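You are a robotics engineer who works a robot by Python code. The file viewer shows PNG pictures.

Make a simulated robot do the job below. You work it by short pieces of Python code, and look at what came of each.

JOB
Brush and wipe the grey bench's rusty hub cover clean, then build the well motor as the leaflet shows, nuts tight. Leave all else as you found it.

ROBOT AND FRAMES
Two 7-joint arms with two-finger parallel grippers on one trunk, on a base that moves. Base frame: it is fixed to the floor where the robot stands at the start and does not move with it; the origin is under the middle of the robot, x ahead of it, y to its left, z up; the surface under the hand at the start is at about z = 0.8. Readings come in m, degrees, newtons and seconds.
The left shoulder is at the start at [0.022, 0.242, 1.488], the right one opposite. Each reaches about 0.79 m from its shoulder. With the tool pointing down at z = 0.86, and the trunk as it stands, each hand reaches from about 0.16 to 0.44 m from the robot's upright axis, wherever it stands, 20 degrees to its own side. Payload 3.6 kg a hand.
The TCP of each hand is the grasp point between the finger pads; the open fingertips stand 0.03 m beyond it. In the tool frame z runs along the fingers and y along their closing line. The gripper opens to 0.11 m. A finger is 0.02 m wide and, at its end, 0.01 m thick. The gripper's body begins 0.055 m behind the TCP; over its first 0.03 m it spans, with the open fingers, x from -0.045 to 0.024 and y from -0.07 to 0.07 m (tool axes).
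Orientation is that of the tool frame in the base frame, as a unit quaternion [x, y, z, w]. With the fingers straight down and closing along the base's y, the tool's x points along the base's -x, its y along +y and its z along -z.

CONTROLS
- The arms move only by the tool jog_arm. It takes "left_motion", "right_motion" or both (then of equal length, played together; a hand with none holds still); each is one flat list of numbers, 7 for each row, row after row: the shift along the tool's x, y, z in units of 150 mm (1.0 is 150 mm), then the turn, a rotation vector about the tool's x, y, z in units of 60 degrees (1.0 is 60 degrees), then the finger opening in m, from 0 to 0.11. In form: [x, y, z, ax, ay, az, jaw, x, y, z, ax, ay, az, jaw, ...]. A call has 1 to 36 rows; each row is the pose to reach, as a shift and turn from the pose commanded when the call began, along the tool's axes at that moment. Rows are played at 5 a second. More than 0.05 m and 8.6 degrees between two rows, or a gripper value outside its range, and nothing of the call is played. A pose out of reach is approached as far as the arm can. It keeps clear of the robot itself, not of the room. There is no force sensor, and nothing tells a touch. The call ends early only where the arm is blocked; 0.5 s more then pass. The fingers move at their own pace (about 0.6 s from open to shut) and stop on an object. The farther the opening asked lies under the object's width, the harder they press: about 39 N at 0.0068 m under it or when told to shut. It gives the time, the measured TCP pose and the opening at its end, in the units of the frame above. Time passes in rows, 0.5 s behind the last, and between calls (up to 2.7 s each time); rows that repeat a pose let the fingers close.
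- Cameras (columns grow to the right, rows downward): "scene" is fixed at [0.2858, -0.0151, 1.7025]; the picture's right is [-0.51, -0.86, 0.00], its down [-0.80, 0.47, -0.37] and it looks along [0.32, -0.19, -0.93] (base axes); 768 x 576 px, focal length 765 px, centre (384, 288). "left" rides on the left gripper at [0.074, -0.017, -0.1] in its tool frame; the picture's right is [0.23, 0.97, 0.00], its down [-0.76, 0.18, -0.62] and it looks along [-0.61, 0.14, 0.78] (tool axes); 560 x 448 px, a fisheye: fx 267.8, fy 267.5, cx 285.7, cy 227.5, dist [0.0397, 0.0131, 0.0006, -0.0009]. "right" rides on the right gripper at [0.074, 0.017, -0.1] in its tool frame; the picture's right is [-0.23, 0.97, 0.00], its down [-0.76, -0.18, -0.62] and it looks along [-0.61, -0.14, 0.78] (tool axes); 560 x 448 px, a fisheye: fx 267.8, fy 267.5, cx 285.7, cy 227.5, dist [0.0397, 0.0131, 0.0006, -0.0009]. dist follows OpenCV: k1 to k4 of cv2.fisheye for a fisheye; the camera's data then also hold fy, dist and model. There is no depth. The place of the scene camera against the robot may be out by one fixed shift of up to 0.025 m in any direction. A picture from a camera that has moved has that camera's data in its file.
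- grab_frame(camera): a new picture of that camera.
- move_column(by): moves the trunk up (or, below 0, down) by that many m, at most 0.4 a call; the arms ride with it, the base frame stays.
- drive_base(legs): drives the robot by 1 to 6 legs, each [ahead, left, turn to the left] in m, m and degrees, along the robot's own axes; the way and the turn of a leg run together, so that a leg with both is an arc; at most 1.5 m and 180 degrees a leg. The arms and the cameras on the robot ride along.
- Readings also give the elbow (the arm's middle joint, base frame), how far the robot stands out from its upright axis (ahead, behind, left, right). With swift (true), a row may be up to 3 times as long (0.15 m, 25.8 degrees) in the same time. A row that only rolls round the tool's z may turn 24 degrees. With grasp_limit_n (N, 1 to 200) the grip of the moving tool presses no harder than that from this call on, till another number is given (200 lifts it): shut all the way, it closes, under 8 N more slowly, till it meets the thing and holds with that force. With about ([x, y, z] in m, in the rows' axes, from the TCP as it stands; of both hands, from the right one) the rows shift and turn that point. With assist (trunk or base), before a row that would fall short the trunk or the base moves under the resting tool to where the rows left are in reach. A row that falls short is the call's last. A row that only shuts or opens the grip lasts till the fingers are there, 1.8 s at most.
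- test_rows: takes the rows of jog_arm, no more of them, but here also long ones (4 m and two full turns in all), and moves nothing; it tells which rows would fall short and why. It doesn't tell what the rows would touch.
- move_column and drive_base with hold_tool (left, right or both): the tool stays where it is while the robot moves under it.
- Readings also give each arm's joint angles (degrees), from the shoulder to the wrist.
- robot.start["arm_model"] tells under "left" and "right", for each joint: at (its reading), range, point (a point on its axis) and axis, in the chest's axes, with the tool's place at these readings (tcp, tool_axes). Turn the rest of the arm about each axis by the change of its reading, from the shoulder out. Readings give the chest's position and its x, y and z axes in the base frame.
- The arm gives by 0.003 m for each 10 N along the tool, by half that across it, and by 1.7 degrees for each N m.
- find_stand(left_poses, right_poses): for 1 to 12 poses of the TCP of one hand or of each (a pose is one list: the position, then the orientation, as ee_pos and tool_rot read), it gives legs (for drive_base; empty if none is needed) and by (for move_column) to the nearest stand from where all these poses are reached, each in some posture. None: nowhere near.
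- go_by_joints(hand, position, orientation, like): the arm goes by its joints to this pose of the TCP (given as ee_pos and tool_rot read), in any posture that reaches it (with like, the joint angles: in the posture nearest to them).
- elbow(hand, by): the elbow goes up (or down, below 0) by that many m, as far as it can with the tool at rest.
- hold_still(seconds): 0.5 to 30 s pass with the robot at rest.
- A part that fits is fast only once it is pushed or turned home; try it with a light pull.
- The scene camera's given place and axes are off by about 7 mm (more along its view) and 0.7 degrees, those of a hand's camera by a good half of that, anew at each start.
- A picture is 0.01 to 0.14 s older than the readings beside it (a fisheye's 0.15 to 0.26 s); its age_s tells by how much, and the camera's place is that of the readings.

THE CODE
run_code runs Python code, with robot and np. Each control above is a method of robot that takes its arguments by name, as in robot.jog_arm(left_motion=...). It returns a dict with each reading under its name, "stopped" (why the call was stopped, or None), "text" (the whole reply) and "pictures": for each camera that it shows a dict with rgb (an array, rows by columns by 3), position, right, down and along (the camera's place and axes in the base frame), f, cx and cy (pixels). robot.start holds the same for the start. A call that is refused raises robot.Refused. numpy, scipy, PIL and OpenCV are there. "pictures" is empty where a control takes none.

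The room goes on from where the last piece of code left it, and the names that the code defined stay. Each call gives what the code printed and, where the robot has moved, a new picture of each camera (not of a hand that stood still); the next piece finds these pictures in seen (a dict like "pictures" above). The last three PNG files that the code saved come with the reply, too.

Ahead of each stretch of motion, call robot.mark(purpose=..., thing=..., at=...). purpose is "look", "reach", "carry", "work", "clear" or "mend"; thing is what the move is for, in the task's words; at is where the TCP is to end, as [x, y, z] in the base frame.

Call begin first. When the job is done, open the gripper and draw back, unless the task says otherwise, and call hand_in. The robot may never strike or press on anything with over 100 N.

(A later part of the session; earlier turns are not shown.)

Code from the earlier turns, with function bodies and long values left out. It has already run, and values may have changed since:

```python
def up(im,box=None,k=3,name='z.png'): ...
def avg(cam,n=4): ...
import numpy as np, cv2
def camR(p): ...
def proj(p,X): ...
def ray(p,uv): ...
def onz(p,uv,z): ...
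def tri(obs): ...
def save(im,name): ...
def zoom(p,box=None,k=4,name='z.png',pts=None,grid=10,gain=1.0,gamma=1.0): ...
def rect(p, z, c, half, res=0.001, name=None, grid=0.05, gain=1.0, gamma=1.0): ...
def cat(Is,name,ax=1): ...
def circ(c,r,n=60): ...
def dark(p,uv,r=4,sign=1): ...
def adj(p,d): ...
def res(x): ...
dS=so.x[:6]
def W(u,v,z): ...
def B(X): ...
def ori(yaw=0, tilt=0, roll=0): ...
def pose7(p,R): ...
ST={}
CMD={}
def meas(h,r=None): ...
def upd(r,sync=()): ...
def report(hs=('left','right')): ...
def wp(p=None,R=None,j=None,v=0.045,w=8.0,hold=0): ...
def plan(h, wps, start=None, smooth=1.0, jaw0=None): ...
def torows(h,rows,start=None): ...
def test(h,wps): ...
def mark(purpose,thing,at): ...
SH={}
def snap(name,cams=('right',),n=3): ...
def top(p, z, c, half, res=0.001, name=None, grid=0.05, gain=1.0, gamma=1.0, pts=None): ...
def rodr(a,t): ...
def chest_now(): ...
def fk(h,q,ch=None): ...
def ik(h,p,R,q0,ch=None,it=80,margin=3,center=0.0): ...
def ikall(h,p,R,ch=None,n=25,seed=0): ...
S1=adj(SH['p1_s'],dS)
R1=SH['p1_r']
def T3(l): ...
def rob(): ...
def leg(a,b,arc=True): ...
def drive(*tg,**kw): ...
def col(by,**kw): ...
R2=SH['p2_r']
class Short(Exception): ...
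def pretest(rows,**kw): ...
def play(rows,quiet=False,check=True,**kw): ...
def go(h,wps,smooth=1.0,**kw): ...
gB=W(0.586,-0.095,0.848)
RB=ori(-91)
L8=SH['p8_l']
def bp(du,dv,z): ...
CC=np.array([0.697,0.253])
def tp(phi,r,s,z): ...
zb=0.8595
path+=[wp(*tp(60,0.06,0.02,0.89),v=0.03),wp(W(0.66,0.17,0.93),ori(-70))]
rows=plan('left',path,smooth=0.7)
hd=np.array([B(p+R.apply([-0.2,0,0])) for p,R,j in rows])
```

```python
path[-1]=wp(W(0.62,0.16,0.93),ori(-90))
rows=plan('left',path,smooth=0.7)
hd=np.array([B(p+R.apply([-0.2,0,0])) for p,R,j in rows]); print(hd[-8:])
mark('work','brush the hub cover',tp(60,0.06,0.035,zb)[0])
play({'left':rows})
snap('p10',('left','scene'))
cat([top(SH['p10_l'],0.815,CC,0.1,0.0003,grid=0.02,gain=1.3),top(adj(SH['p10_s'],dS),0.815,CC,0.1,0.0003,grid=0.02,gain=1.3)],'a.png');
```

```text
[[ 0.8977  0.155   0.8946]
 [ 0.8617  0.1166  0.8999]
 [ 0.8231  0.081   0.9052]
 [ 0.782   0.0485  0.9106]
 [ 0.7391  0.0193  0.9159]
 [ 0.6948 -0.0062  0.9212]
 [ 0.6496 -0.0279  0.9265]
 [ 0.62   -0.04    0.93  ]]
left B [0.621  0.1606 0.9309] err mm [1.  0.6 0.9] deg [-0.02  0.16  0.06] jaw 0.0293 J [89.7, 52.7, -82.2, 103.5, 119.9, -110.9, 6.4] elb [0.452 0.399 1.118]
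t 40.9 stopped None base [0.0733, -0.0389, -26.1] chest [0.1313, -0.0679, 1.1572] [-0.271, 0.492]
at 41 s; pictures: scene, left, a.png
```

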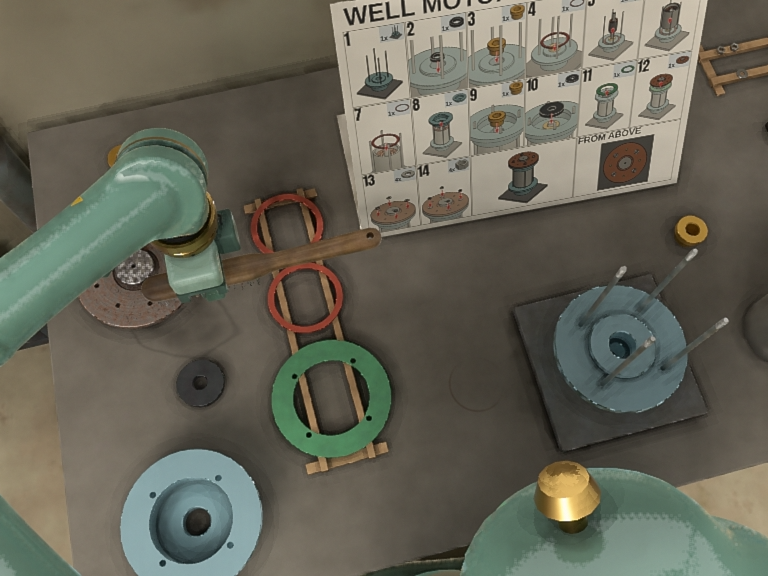

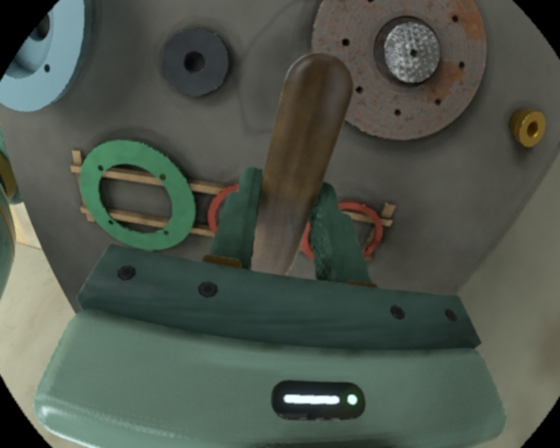

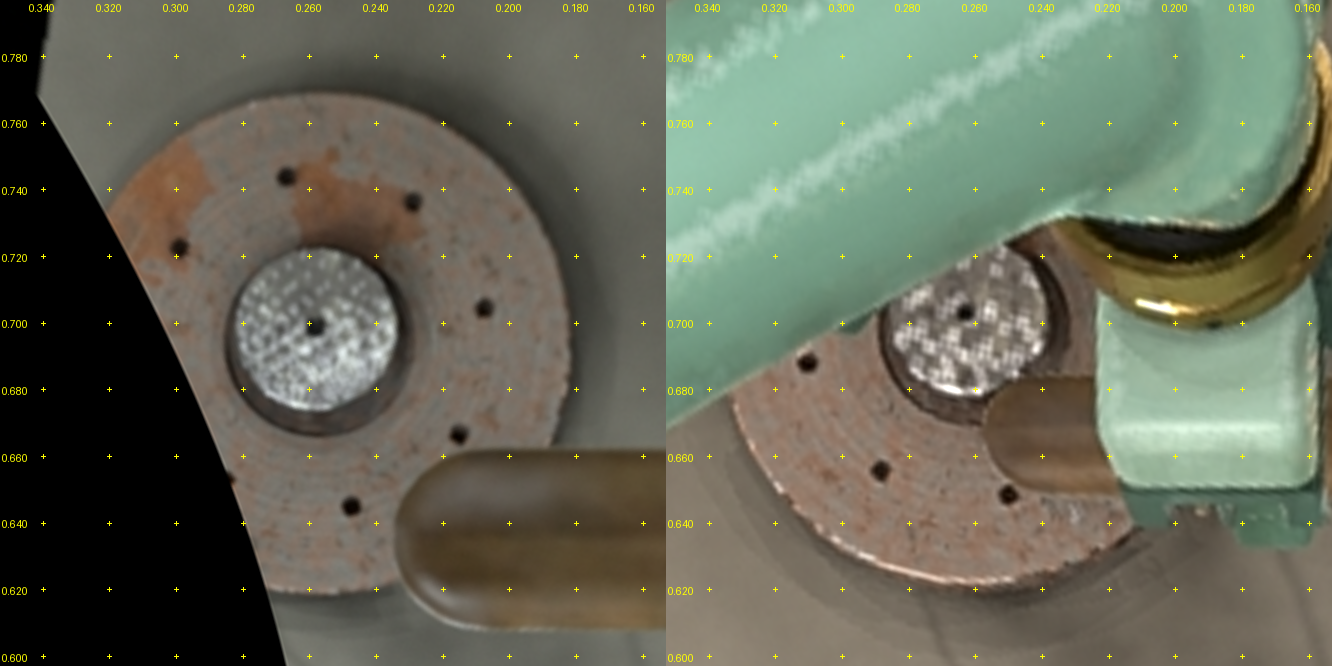

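```python
snap('p10b',('left',))
print(SH['p10b_l']['age_s'],SH['p10_l']['age_s'],SH['p10b_l']['position']-SH['p10_l']['position'],dark(SH['p10b_l'],(398,113),3),dark(SH['p10_l'],(398,113),3),dark(seen['left'],(398,113),3))
CC=np.array([0.699,0.261]); zb=0.859
path=[wp(*tp(-12,0.047,0.03,0.885)),wp(*tp(-12,0.046,0.03,0.866),v=0.03),wp(*tp(-12,0.046,0.01,zb),v=0.02)]
for r_ in (0.045,0.045):
    path+=[wp(*tp(-12,r_,-0.04,zb),v=0.03),wp(*tp(-12,r_,0.03,zb),v=0.03)]
path+=[wp(*tp(20,0.052,-0.02,zb),v=0.03),wp(*tp(52,0.062,0.025,zb),v=0.03)]
for r_ in (0.064,0.064):
    path+=[wp(*tp(52,r_,-0.04,zb),v=0.03),wp(*tp(52,r_,0.025,zb),v=0.03)]
path+=[wp(*tp(52,0.06,0.01,0.89),v=0.03),wp(W(0.615,0.19,0.95),ori(-90))]
rows=plan('left',path,smooth=0.7); print(len(rows))
hd=np.array([B(p+R.apply([-0.2,0,0])) for p,R,j in rows]); print(hd[:12],hd.max(0))
```

```text
0.216 0.216 [0. 0. 0.] [396.9241 111.5783] [396.9122 111.5691] [396.8649 111.5239]
39
[[ 0.6359 -0.0287  0.9204]
 [ 0.6604 -0.0106  0.9057]
 [ 0.685   0.0084  0.891 ]
 [ 0.6946  0.018   0.8693]
 [ 0.6978  0.0344  0.8601]
 [ 0.7031  0.0615  0.859 ]
 [ 0.7062  0.0786  0.859 ]
 [ 0.7004  0.0514  0.859 ]
 [ 0.6946  0.0239  0.859 ]
 [ 0.6981  0.0402  0.859 ]
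 [ 0.7042  0.069   0.859 ]
 [ 0.705   0.0728  0.859 ]] [0.9204 0.2014 0.95  ]
at 41 s; pictures: none, as the robot has not moved
```

```python
mark('work','brush the hub cover',tp(52,0.064,0.025,zb)[0])
play({'left':rows+[rows[-1]]})
snap('p11',('left','scene'))
cat([top(SH['p11_l'],0.815,CC,0.1,0.0003,grid=0.02,gain=1.3),top(adj(SH['p11_s'],dS),0.815,CC,0.1,0.0003,grid=0.02,gain=1.3)],'a.png');
```

```text
left B [0.6173 0.1906 0.95  ] err mm [2.3 0.6 0. ] deg [-0.3  -0.21 -0.01] jaw 0.0293 J [88.5, 57.5, -77.9, 105.5, 122.5, -114.6, 5.1] elb [0.435 0.416 1.123]
t 49.7 stopped None base [0.0733, -0.0388, -26.1] chest [0.1326, -0.0662, 1.1584] [-0.271, 0.492]
at 50 s; pictures: scene, left, a.png
```

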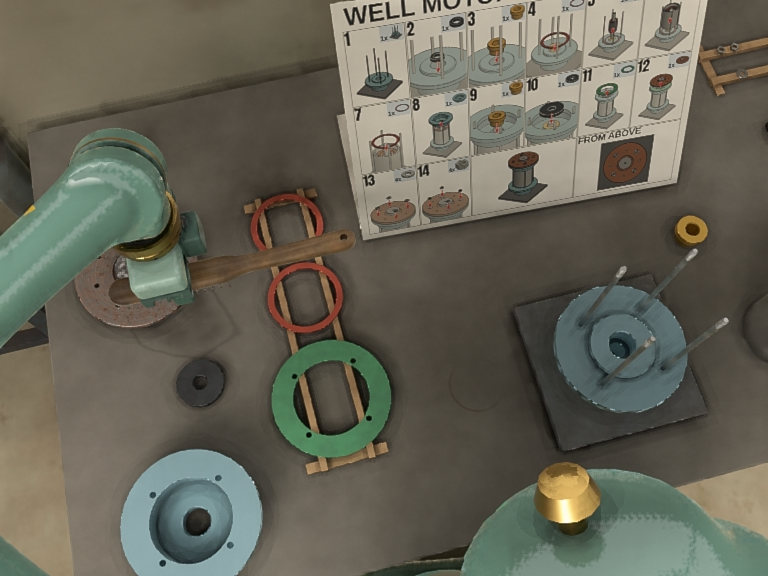

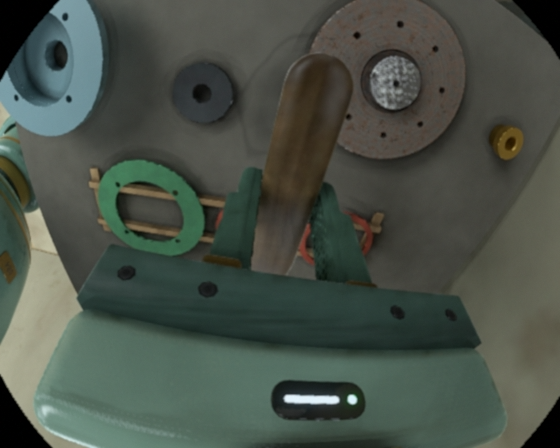

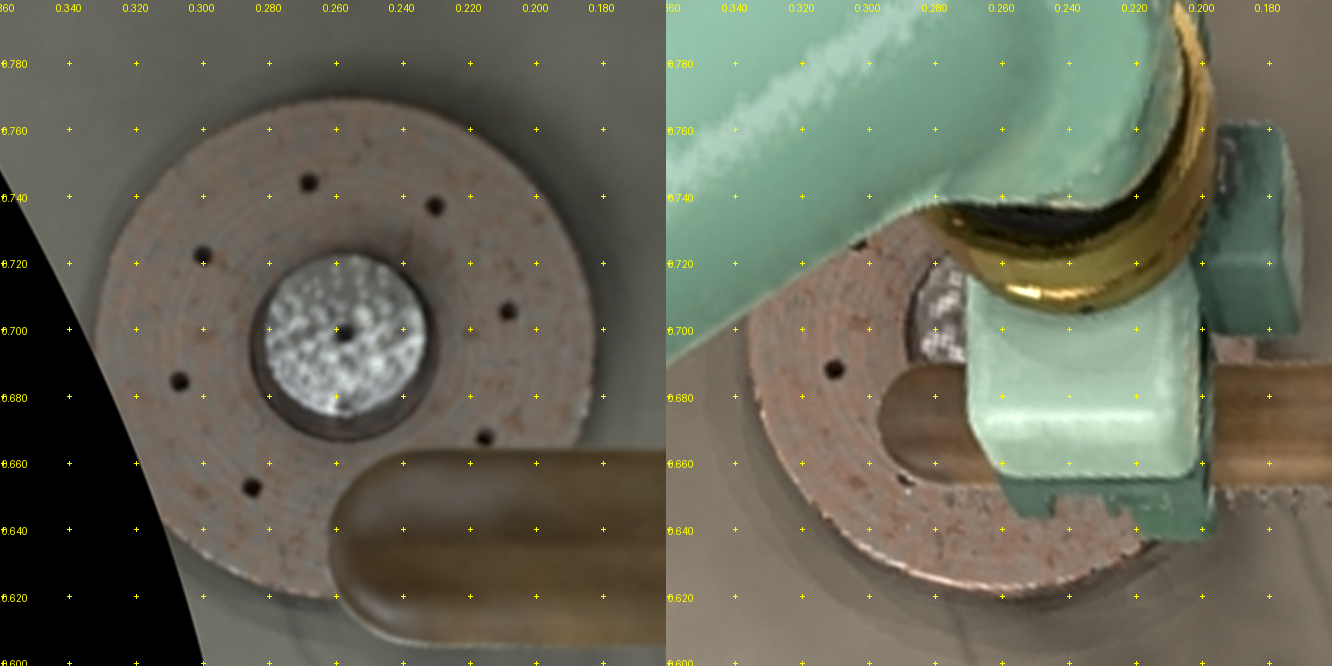

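```python
import time; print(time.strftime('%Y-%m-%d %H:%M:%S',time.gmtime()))
mark('carry','brush',gB)
go('left',[wp(W(0.590,0.0,0.905),RB),wp(gB+[0,0,0.025]),wp(gB+[0,0,0.0003],v=0.015,hold=1),wp(j=0.055,hold=1)])
parkL=(W(0.43,0.22,1.12),ori(-20,35))
mark('clear','brush',parkL[0])
go('left',[wp(gB+[0,0,0.06],v=0.04),wp(W(0.54,0.0,1.02),ori(-65,10)),wp(*parkL,hold=2)])
snap('p12',('left','scene'))
top(adj(SH['p12_s'],dS),0.832,(0.587,-0.14),(0.06,0.17),0.0003,'a.png',grid=0.02,gain=1.4)
print('feet',B(onz(R2,np.array([(258,45)]),0.03)), B(onz(SH['p2_l'],np.array([(500,60)]),0.03)))
for z in (0.2,0.3,0.4): print(B(onz(S1,np.array([(380,570),(430,560),(480,557),(530,566)]),z)))
R3=SH['p3_r']
cat([zoom(R3,(290,50,420,150),7,None,grid=20,gain=1.5),zoom(R2,(315,150,415,240),7,None,grid=20,gain=1.5)],'b.png');
```

```text
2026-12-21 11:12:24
left B [ 0.5867 -0.0956  0.8478] err mm [ 0.7 -0.6 -0.5] deg [0.07 0.09 0.17] jaw 0.0554 J [82.6, 10.3, -87.0, 79.2, 106.3, -105.0, 21.2] elb [0.504 0.183 1.063]
t 52.2 stopped None base [0.0733, -0.0389, -26.1] chest [0.1323, -0.0663, 1.1585] [-0.271, 0.492]
Traceback (most recent call last):
  File "code29", line 7, in <module>
    go('left',[wp(gB+[0,0,0.06],v=0.04),wp(W(0.54,0.0,1.02),ori(-65,10)),wp(*parkL,hold=2)])
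    ~~^^^^^^^^^^^^^^^^^^^^^^^^^^^^^^^^^^^^^^^^^^^^^^^^^^^^^^^^^^^^^^^^^^^^^^^^^^^^^^^^^^^^^^
Short: 14 rows: left hand would fall short: row 10, 11, 12, 13, 14 (row 10: joint 4 at its end (1 is at the shoulder); short by 0.03 m and 6.0 degrees; the last pose is in reach with the trunk moved by -0.1 m; with assist the robot looks for a place from which the rows are in reach)
at 52 s; pictures: scene, left
```

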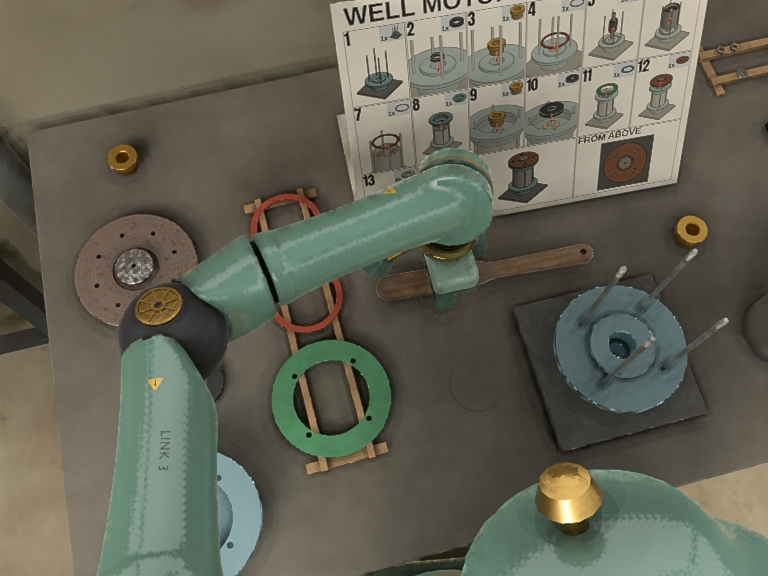

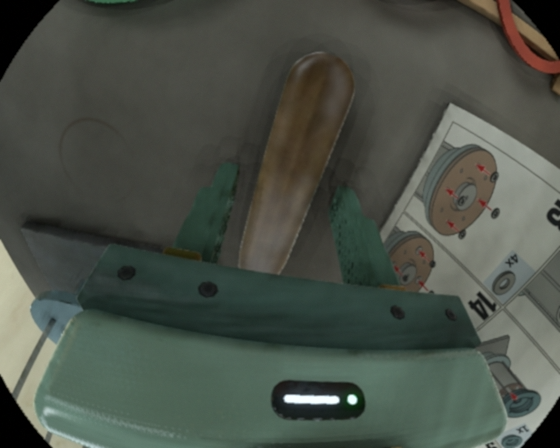

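```python
parkL=(W(0.52,0.15,1.12),ori(-35,20))
mark('clear','brush',parkL[0])
go('left',[wp(gB+[0,0,0.06],v=0.04),wp(W(0.56,0.0,1.02),ori(-65,10)),wp(*parkL,hold=2)])
snap('p12',('left','scene'))
top(adj(SH['p12_s'],dS),0.832,(0.587,-0.14),(0.06,0.17),0.0003,'a.png',grid=0.02,gain=1.4)
print('feet',B(onz(R2,np.array([(258,45)]),0.03)))
for z in (0.2,0.3,0.4): print(B(onz(adj(SH['p12_s'],dS),np.array([(365,572),(400,565),(440,560)]),z)))
R3=SH['p3_r']
cat([zoom(R3,(290,50,420,150),7,None,grid=20,gain=1.5),zoom(R2,(315,150,415,240),7,None,grid=20,gain=1.5)],'b.png');
```

```text
left B [0.5216 0.1498 1.1187] err mm [ 1.6 -0.2 -1.3] deg [-0.63 -0.17 -0.12] jaw 0.0554 J [119.5, 67.1, -79.4, 132.1, 137.0, -109.8, 77.7] elb [0.39  0.455 1.211]
t 54.8 stopped None base [0.0733, -0.0389, -26.1] chest [0.1324, -0.0662, 1.1585] [-0.271, 0.492]
feet [[ 0.3271 -0.8428  0.03  ]]
[[ 0.2992  0.0774  0.2   ]
 [ 0.2948  0.0122  0.2   ]
 [ 0.2848 -0.0613  0.2   ]]
[[ 0.2965  0.0761  0.3   ]
 [ 0.2925  0.0153  0.3   ]
 [ 0.2831 -0.0534  0.3   ]]
[[ 0.2939  0.0747  0.4   ]
 [ 0.2901  0.0183  0.4   ]
 [ 0.2814 -0.0454  0.4   ]]
at 55 s; pictures: scene, left, a.png, b.png
```

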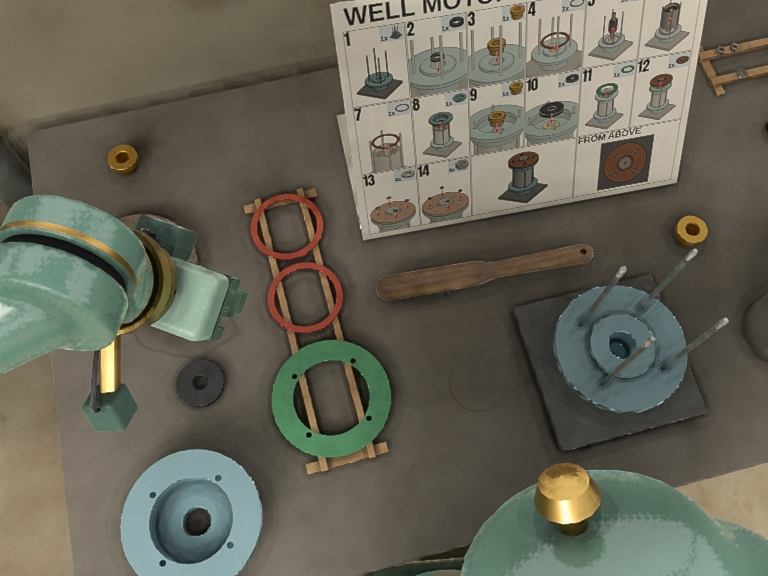

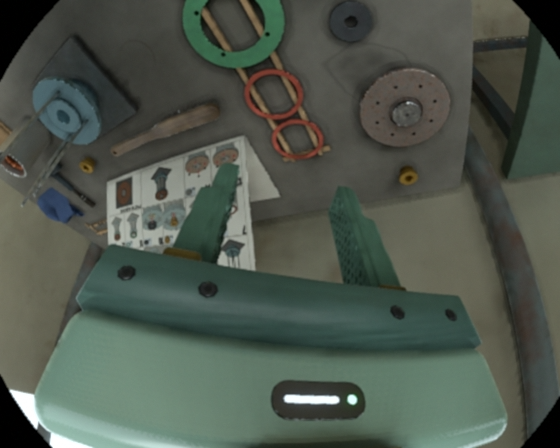

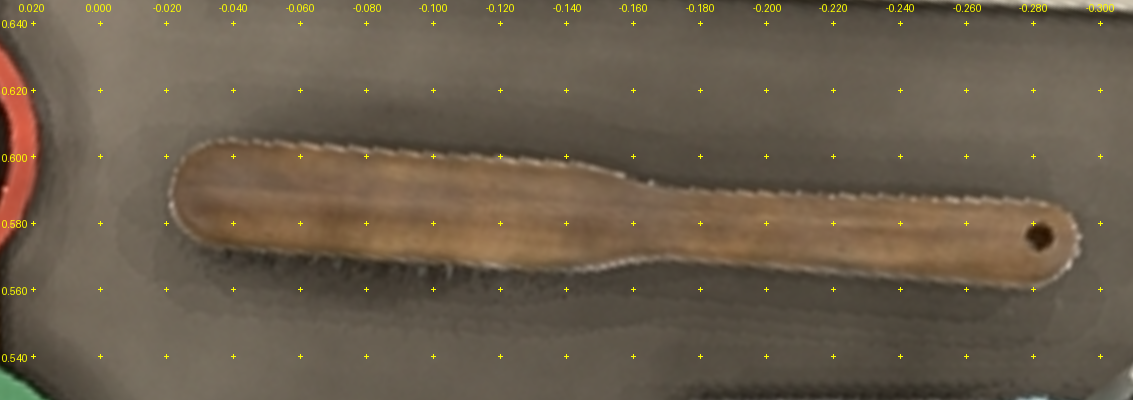

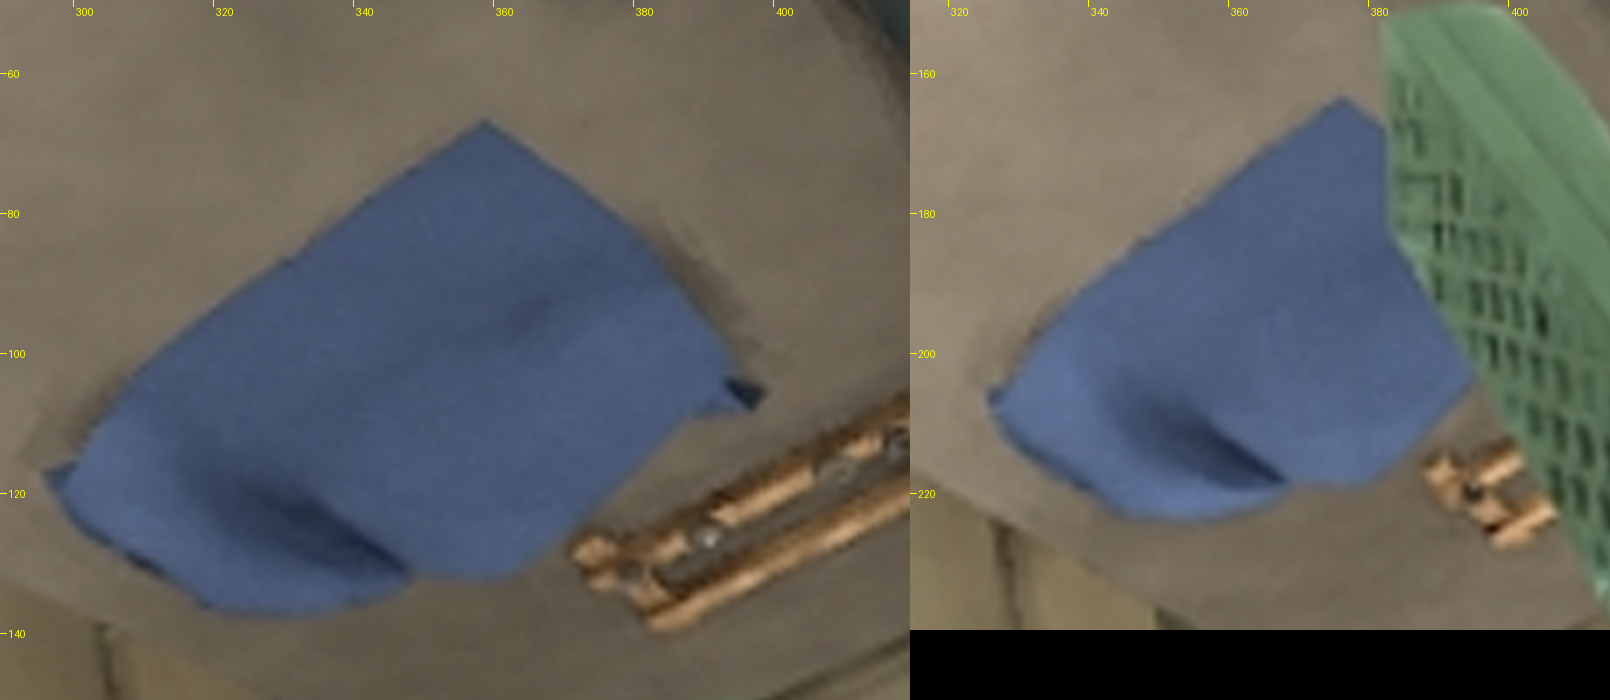

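```python
mark('reach','cloth',W(0.65,-0.79,0.835))
drive((0.085,-0.50,12))
snap('p13',('right','left','scene'))
top(SH['p13_r'],0.8,(0.68,-0.7),(0.25,0.3),0.0006,'a.png',grid=0.05,gain=1.4);
```

```text
legs [[-0.004, -0.486, 22.1]] robot [ 0.0878 -0.5    12.4   ]
left B [ 0.4281 -0.1791  1.1205] err mm [0. 0. 0.] deg [0. 0. 0.] jaw 0.0554 J [119.6, 67.0, -79.5, 132.1, 137.2, -109.9, 77.9] elb [0.193 0.051 1.21 ]
right B [ 0.5416 -1.0193  1.1123] err mm [0. 0. 0.] deg [0. 0. 0.] jaw 0.1099 J [76.6, 125.2, -58.2, 118.0, -108.2, 70.2, -172.3] elb [ 0.142 -1.011  1.233]
t 58.1 stopped None base [-0.0534, -0.5048, -3.6] chest [0.0084, -0.5093, 1.1584] [-0.272, 0.491]
at 58 s; pictures: scene, right, left, a.png
```

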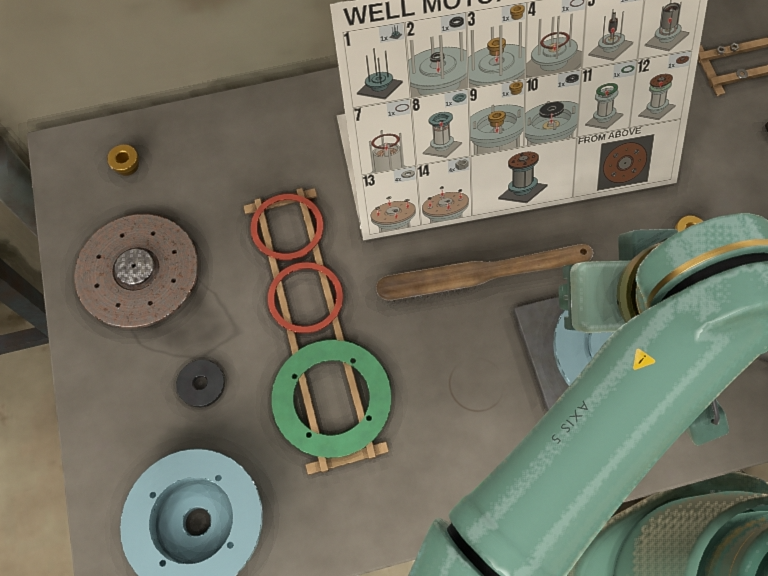

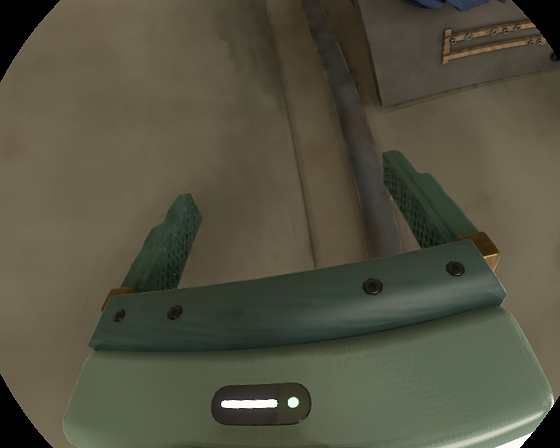

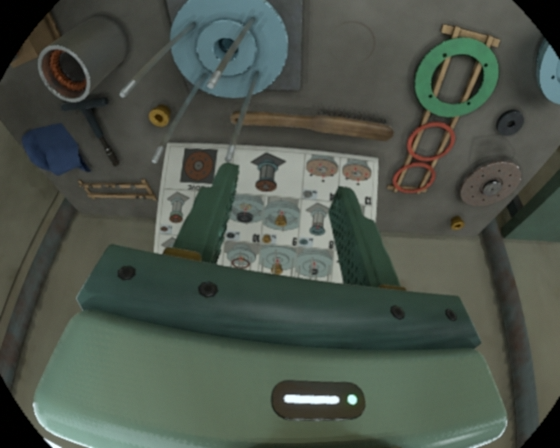

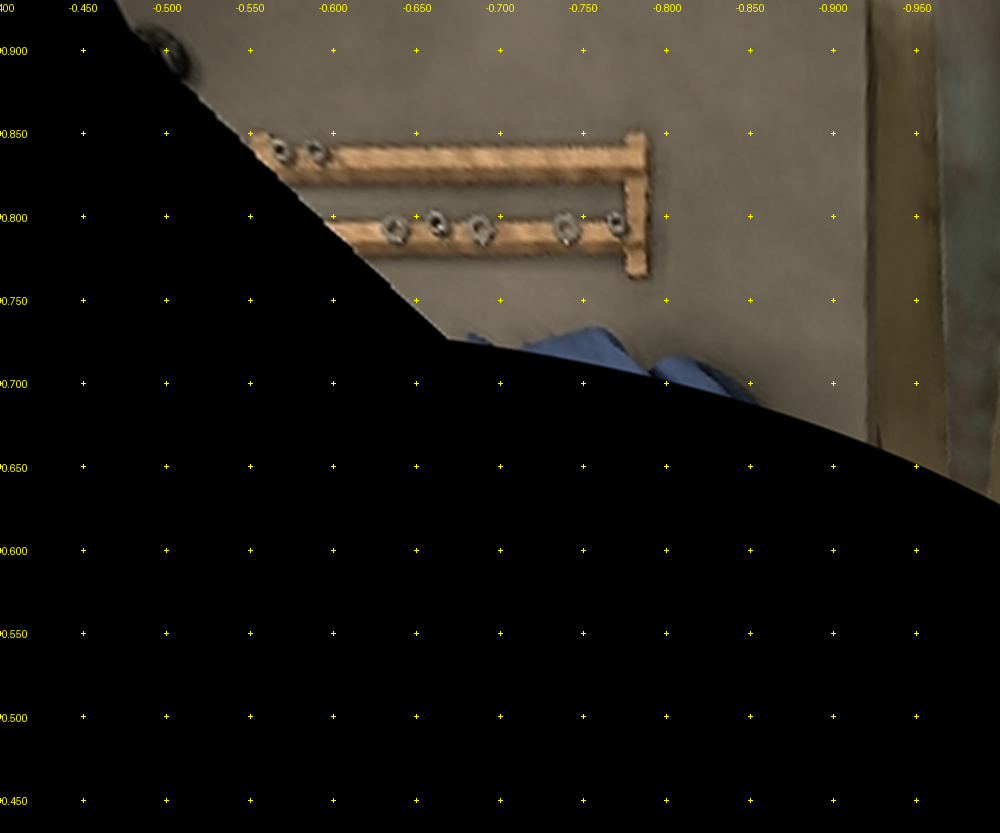

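```python
go('right',[wp(W(0.64,-0.80,0.97),ori(-60),0.08,hold=2)])
snap('p14',('right',))
R14=SH['p14_r']
cat([top(R14,0.81,(0.66,-0.78),(0.16,0.17),0.0005,grid=0.02,gain=1.6),top(R1,0.81,(0.66,-0.78),(0.16,0.17),0.0005,grid=0.02,gain=1.6)],'a.png')
zoom(R14,None,2.5,'b.png',grid=50,gain=1.4);
```

```text
right B [ 0.6385 -0.7995  0.9701] err mm [-1.5  0.5  0.1] deg [-0.02  0.26 -0.1 ] jaw 0.0802 J [69.3, 67.2, -49.7, 101.0, -146.3, 130.2, -126.2] elb [ 0.407 -0.964  1.099]
t 61.0 stopped None base [-0.0533, -0.5045, -3.6] chest [0.0094, -0.5082, 1.1593] [-0.272, 0.491]
at 61 s; pictures: scene, right, a.png, b.png
```

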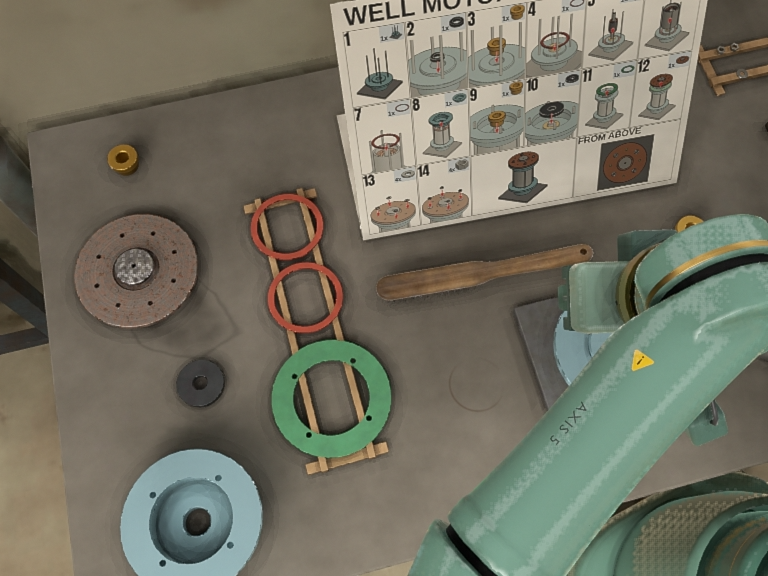

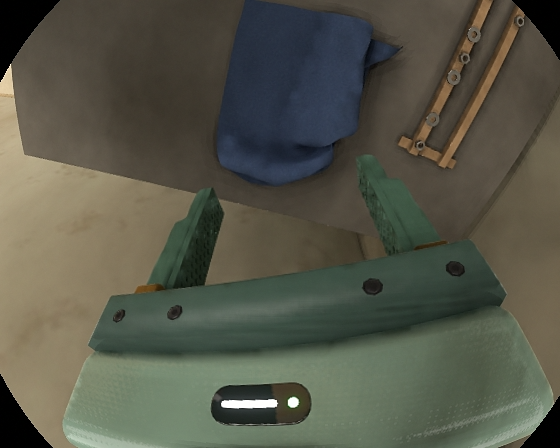

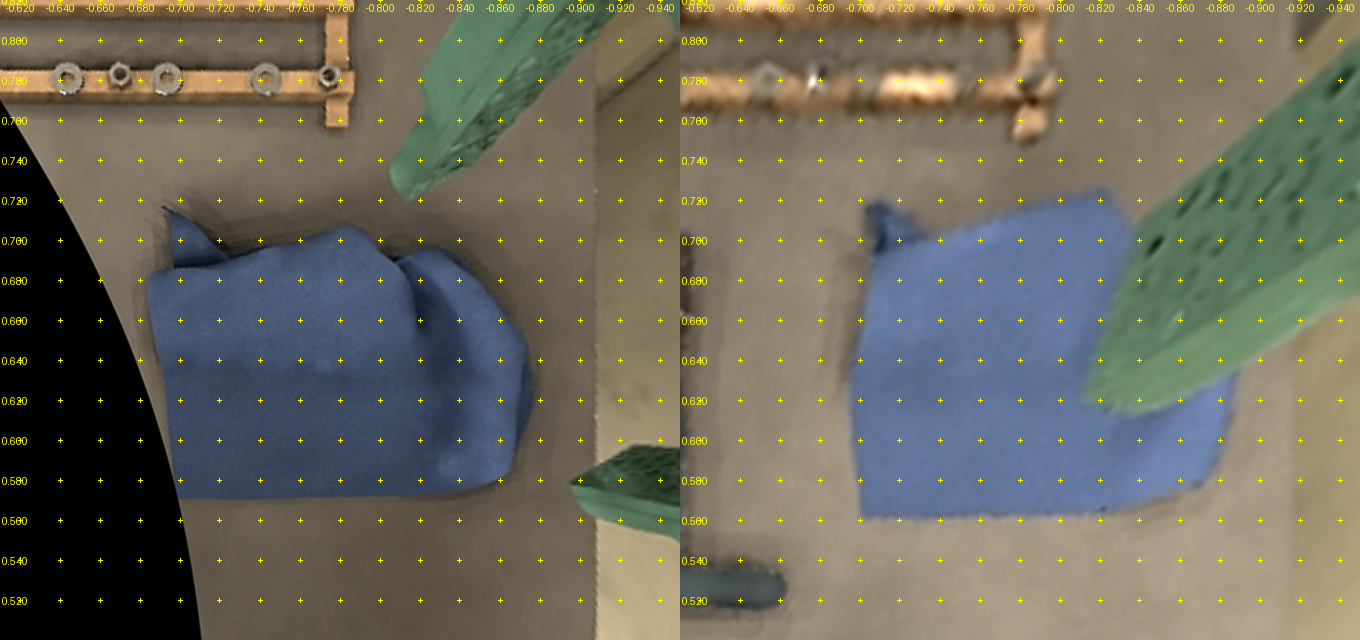

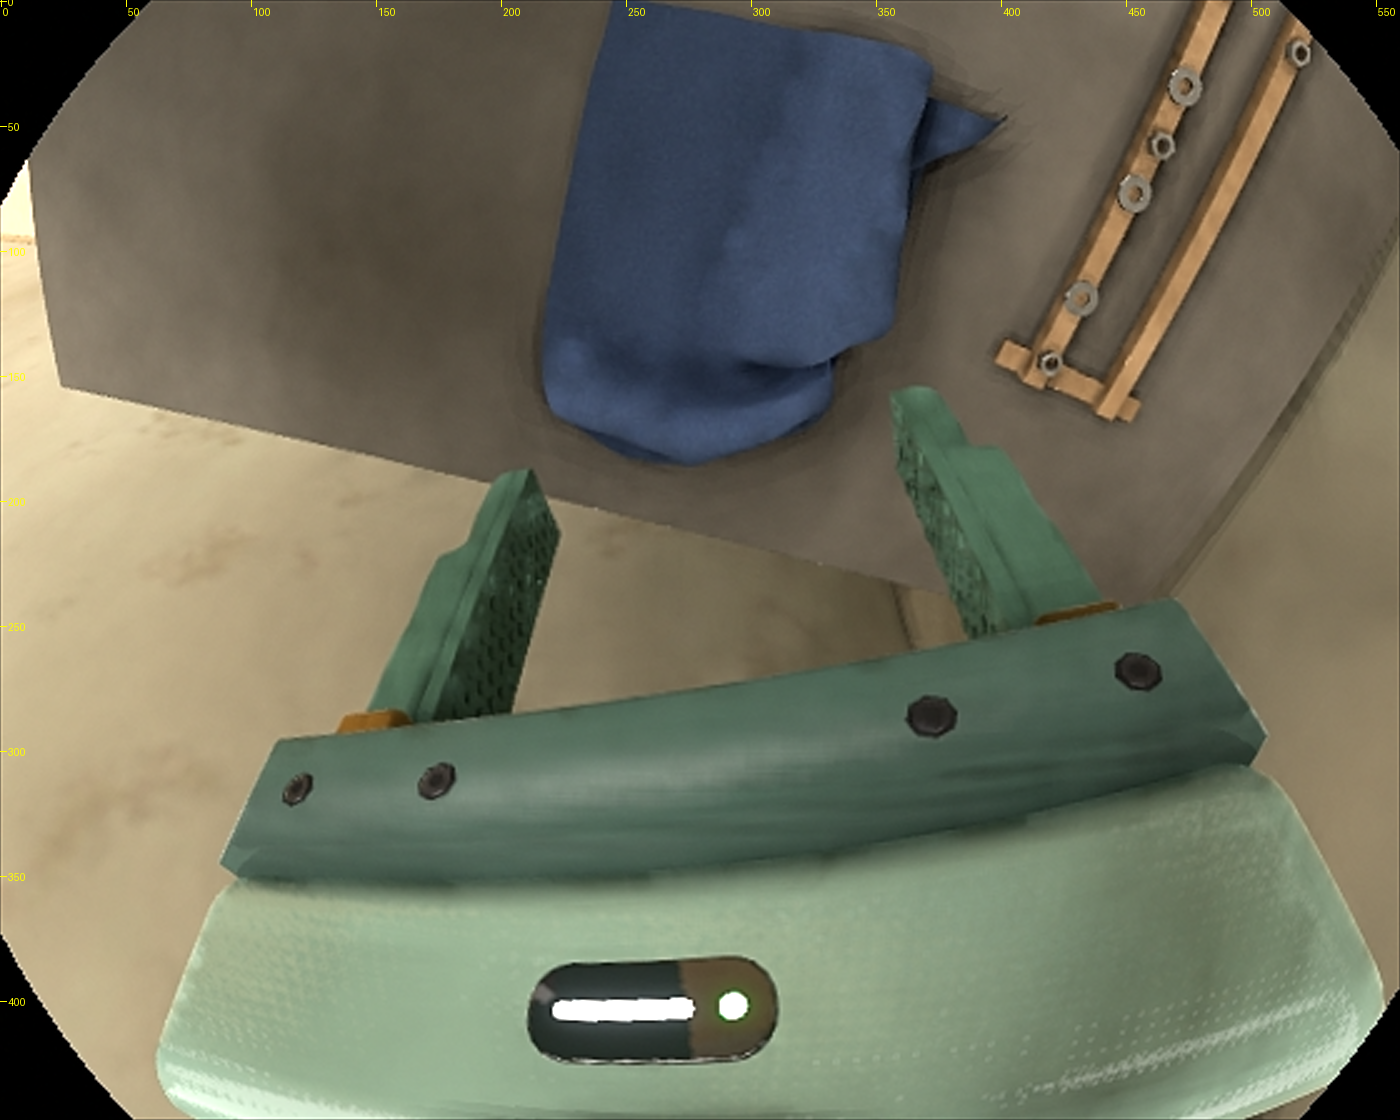

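```python
gC=W(0.635,-0.778,0.833); RC=ori(-90)
mark('reach','cloth',gC)
go('right',[wp(gC+[0,0,0.05],RC,0.055),wp(gC,v=0.02,hold=1),wp(j=0.0,hold=1)])
snap('p15',('right',))
mark('carry','cloth',W(0.55,-0.80,1.0))
go('right',[wp(gC+[0,0,0.06],v=0.025),wp(W(0.60,-0.80,0.99),v=0.035,hold=2)])
snap('p16',('right','left'))
cat([zoom(SH['p15_r'],(140,0,440,300),2.5,None,grid=50,gain=1.5),zoom(SH['p16_r'],(140,0,440,300),2.5,None,grid=50,gain=1.5),zoom(SH['p16_l'],(0,60,120,220),4,None,grid=50,gain=1.5)],'a.png');
```

```text
right B [ 0.633  -0.7787  0.8352] err mm [-2.  -0.7  2.2] deg [0.   0.   0.06] jaw 0.0024 J [48.9, 60.1, -45.4, 98.2, -149.0, 110.7, -85.3] elb [ 0.397 -0.943  1.029]
t 63.6 stopped None base [-0.0533, -0.5045, -3.6] chest [0.0083, -0.5082, 1.1593] [-0.272, 0.491]
right B [ 0.5983 -0.8001  0.9901] err mm [-1.7 -0.1  0.1] deg [0.   0.   0.06] jaw 0.0024 J [67.2, 73.2, -46.3, 111.2, -142.5, 131.8, -92.1] elb [ 0.383 -0.982  1.11 ]
t 65.4 stopped None base [-0.0533, -0.5044, -3.6] chest [0.0084, -0.5083, 1.1592] [-0.272, 0.491]
at 67 s; pictures: scene, right, a.png
```

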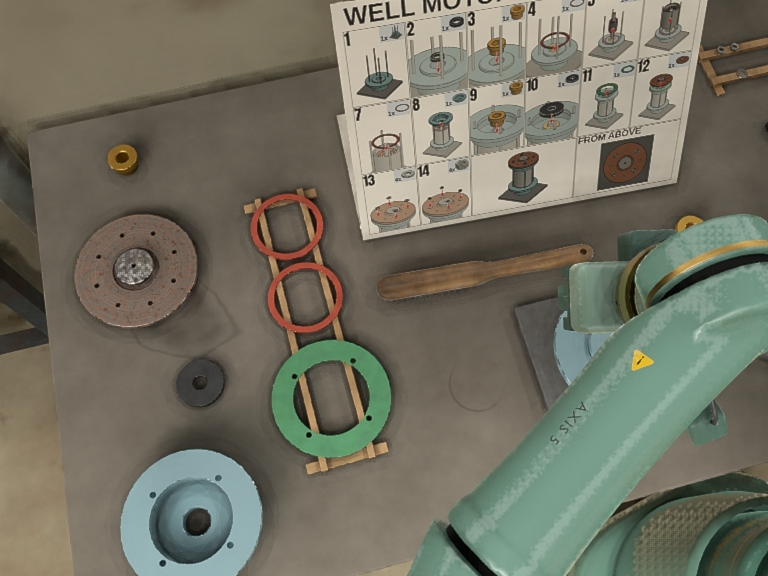

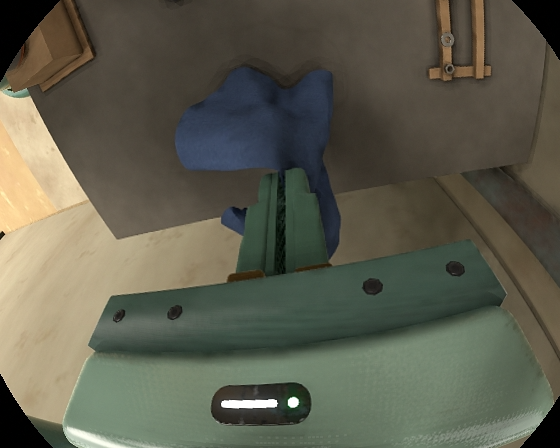

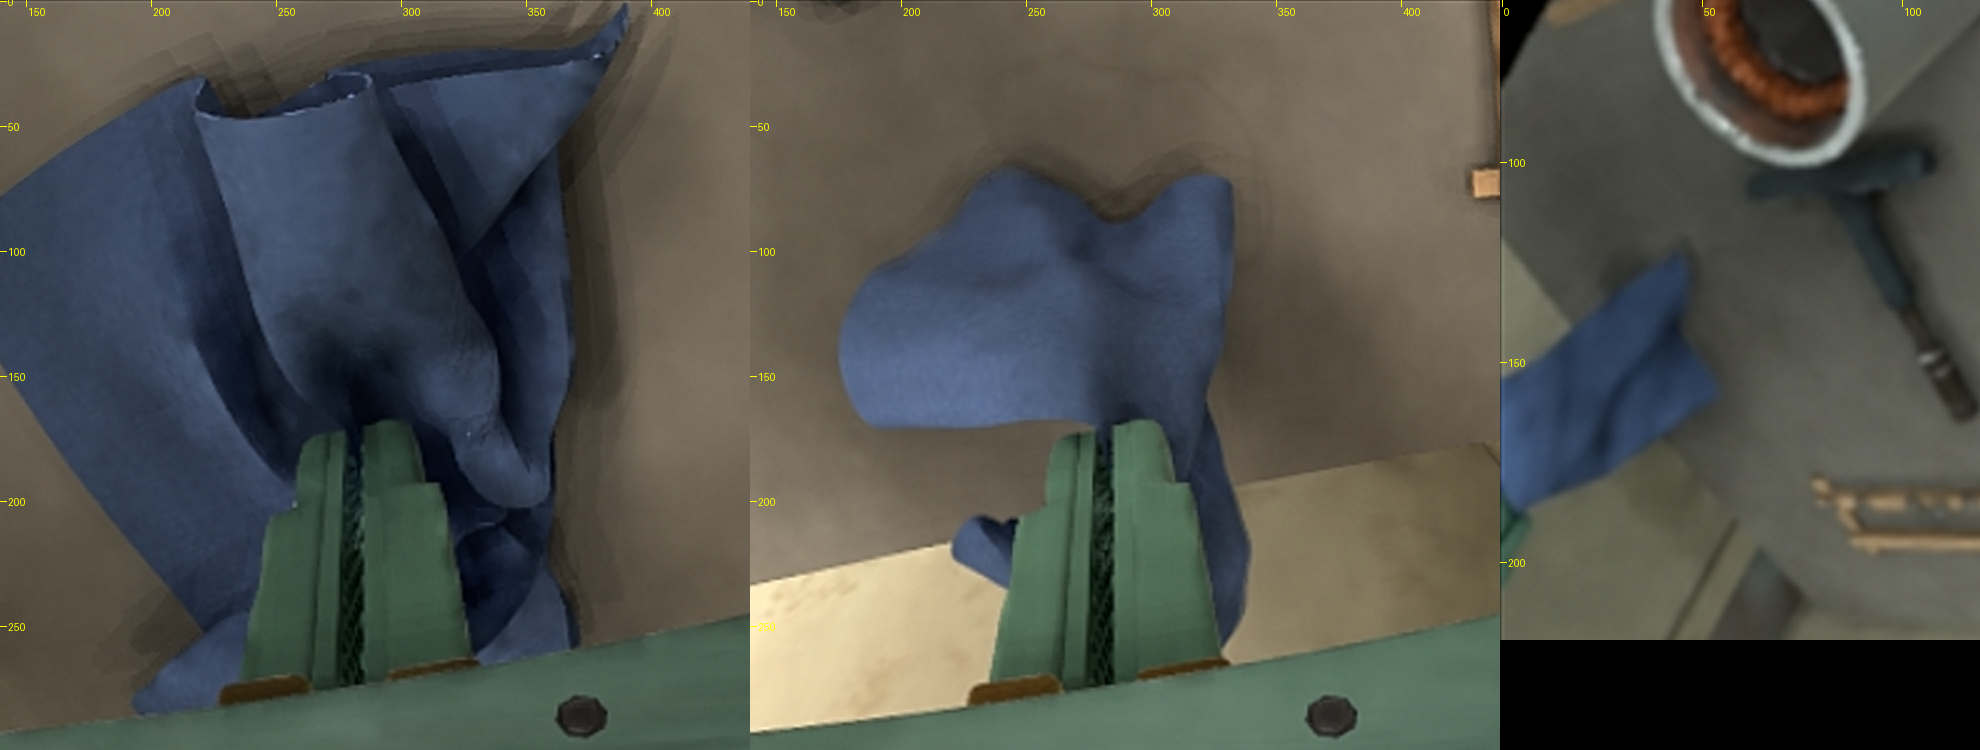

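```python
mark('carry','cloth',W(0.68,0.26,1.03))
go('right',[wp(W(0.60,-0.78,1.07),ori(-80,0),v=0.035),wp(W(0.585,-0.68,1.11),ori(-70,0),v=0.035,hold=1)])
p=B(CMD['right'][0]); e=B(ST['right_elbow']); print(p,e)
snap('p17',('right','left'))
zoom(SH['p17_l'],(0,40,260,320),4,'a.png',grid=50,gain=1.5);
```

```text
right B [ 0.5843 -0.6794  1.111 ] err mm [-0.7  0.6  1. ] deg [-0.2   0.1   0.05] jaw 0.0023 J [110.2, 56.7, -75.3, 109.4, -132.0, 142.3, -97.6] elb [ 0.458 -0.917  1.198]
t 68.8 stopped None base [-0.0534, -0.5045, -3.6] chest [0.011, -0.508, 1.1585] [-0.272, 0.491]
[ 0.585 -0.68   1.11 ] [ 0.4578 -0.9169  1.1979]
at 70 s; pictures: scene, right, a.png
```

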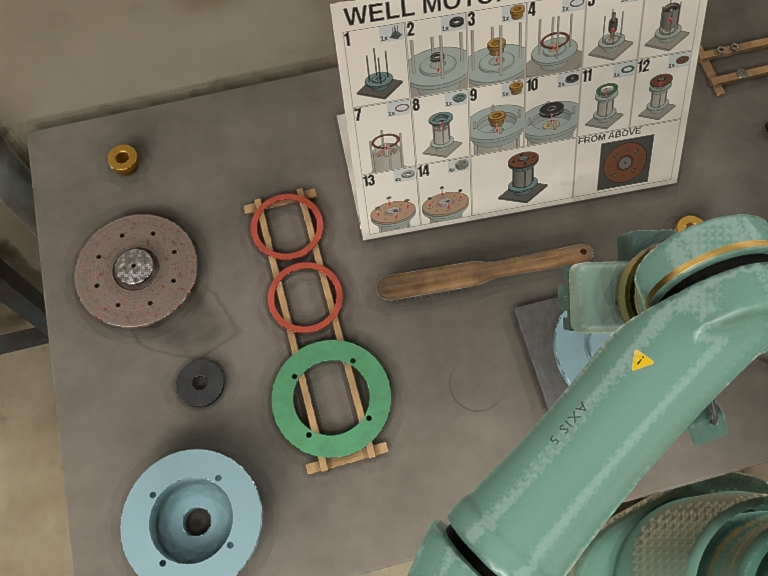

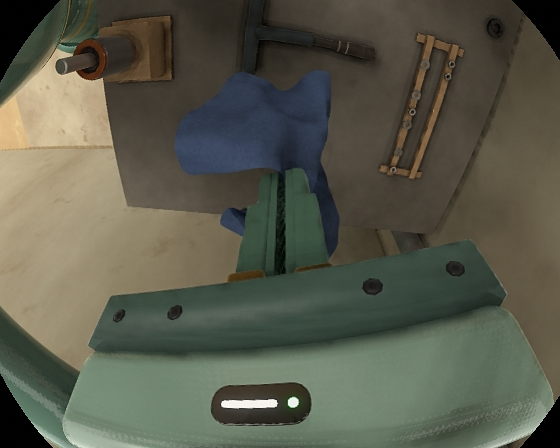

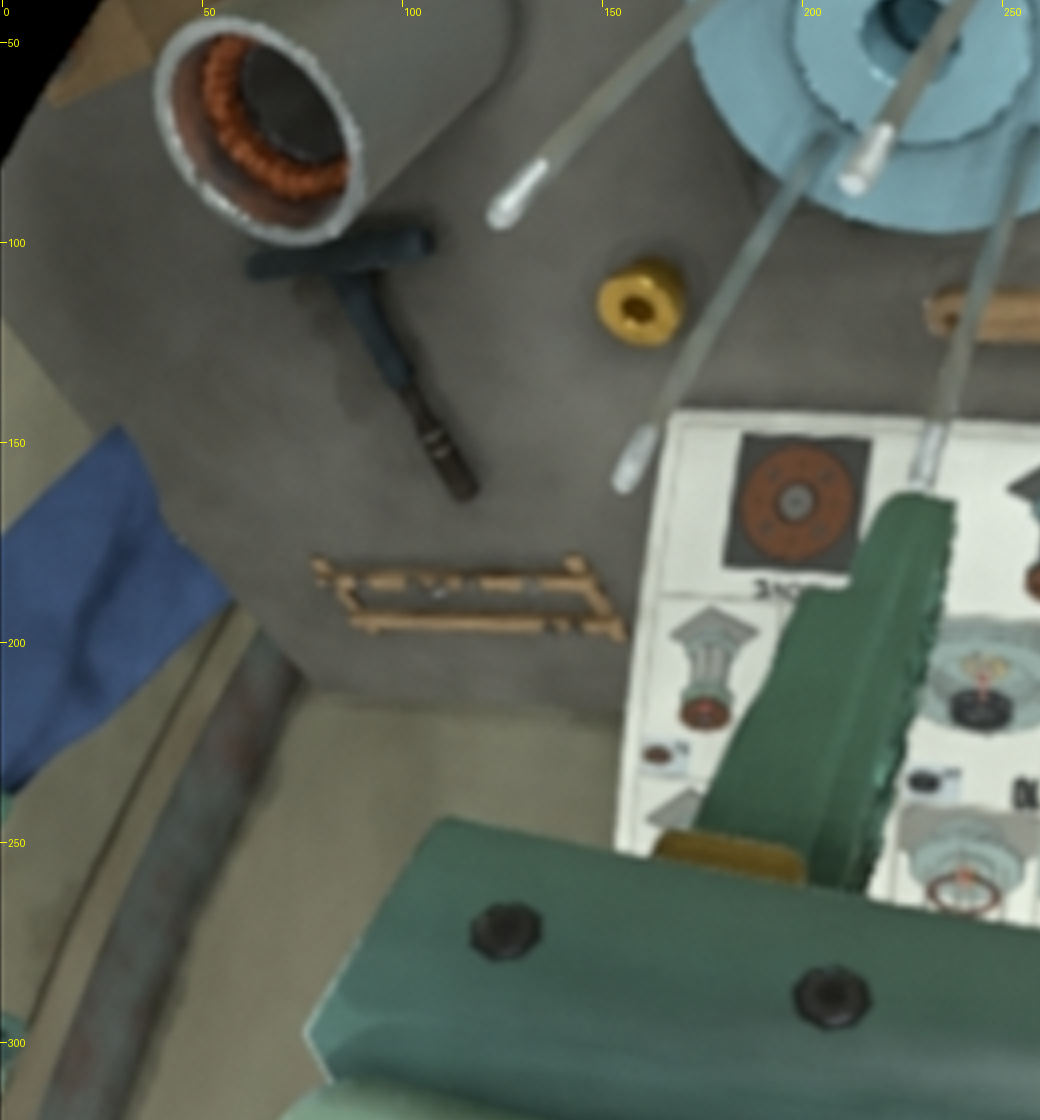

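```python
drive((0.09,0.13,30))
snap('p18',('right','left','scene'))
```

```text
legs [[0.231, 0.589, 17.6]] robot [ 0.0957  0.1295 29.5   ]
left B [0.3275 0.5354 1.1199] err mm [0. 0. 0.] deg [0. 0. 0.] jaw 0.0554 J [119.4, 67.0, -79.5, 132.1, 137.0, -109.8, 77.8] elb [0.035 0.688 1.208]
right B [0.623  0.0994 1.1112] err mm [0. 0. 0.] deg [0. 0. 0.] jaw 0.0023 J [110.1, 56.8, -75.2, 109.4, -132.0, 142.2, -97.6] elb [ 0.57  -0.164  1.199]
t 73.6 stopped None base [0.1277, 0.0981, 13.5] chest [0.1889, 0.1122, 1.159] [-0.272, 0.491]
at 75 s; pictures: scene, right, left
```

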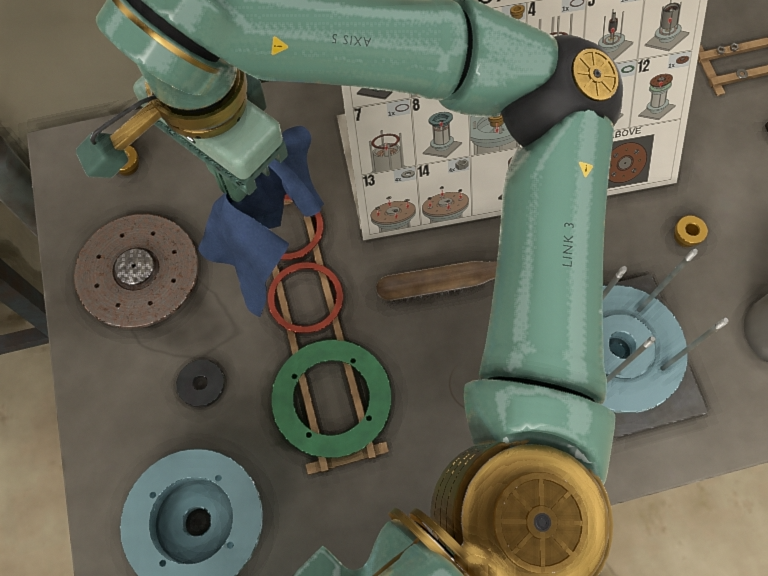

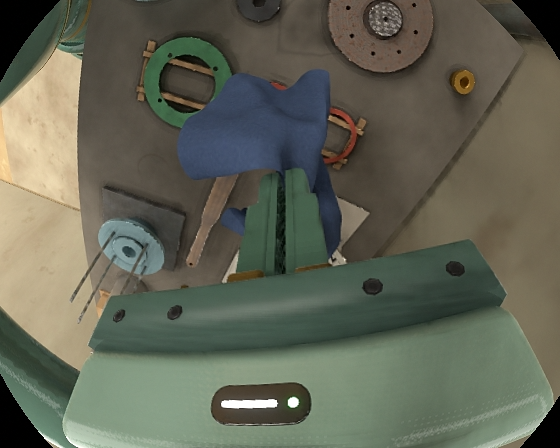

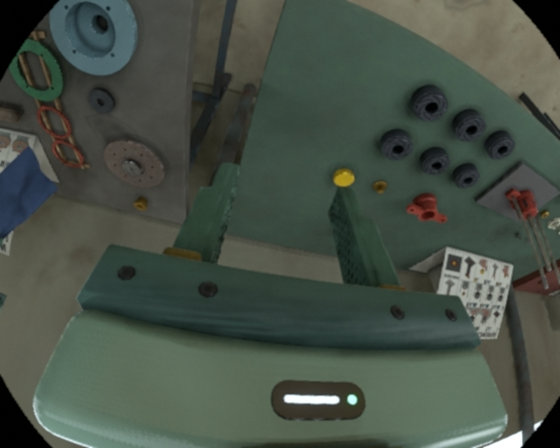

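```python
print('cover by right cam',B(onz(SH['p18_r'],dark(SH['p18_r'],(385,19),2),0.825)))
CC=np.array([0.698,0.261]); RW=ori(-70)
def cp_(phi,r,z): a=np.radians(phi); return W(CC[0]+r*np.cos(a),CC[1]+r*np.sin(a),z)
mark('work','wipe the hub cover',cp_(110,0.054,0.849))
pth=[wp(W(0.68,0.25,1.03),RW),wp(cp_(110,0.045,0.92),v=0.035),wp(cp_(110,0.054,0.87),v=0.025),wp(cp_(110,0.054,0.850),v=0.012,hold=1)]
print(pretest({'right':plan('right',pth+[wp(cp_(a,0.06,0.848)) for a in range(110,-260,-30)])}))
go('right',pth);
```

```text
cover by right cam [0.694  0.2607 0.825 ]
(True, 'every row is in reach')
right B [0.6793 0.3129 0.8544] err mm [-0.3  1.1  4.4] deg [0.05 0.1  0.13] jaw 0.0024 J [82.2, 17.1, -79.3, 62.5, -140.5, 105.1, -69.7] elb [0.571 0.046 1.072]
t 78.3 stopped None base [0.1276, 0.0977, 13.5] chest [0.1862, 0.1116, 1.1597] [-0.272, 0.491]
at 78 s; pictures: scene, right
```

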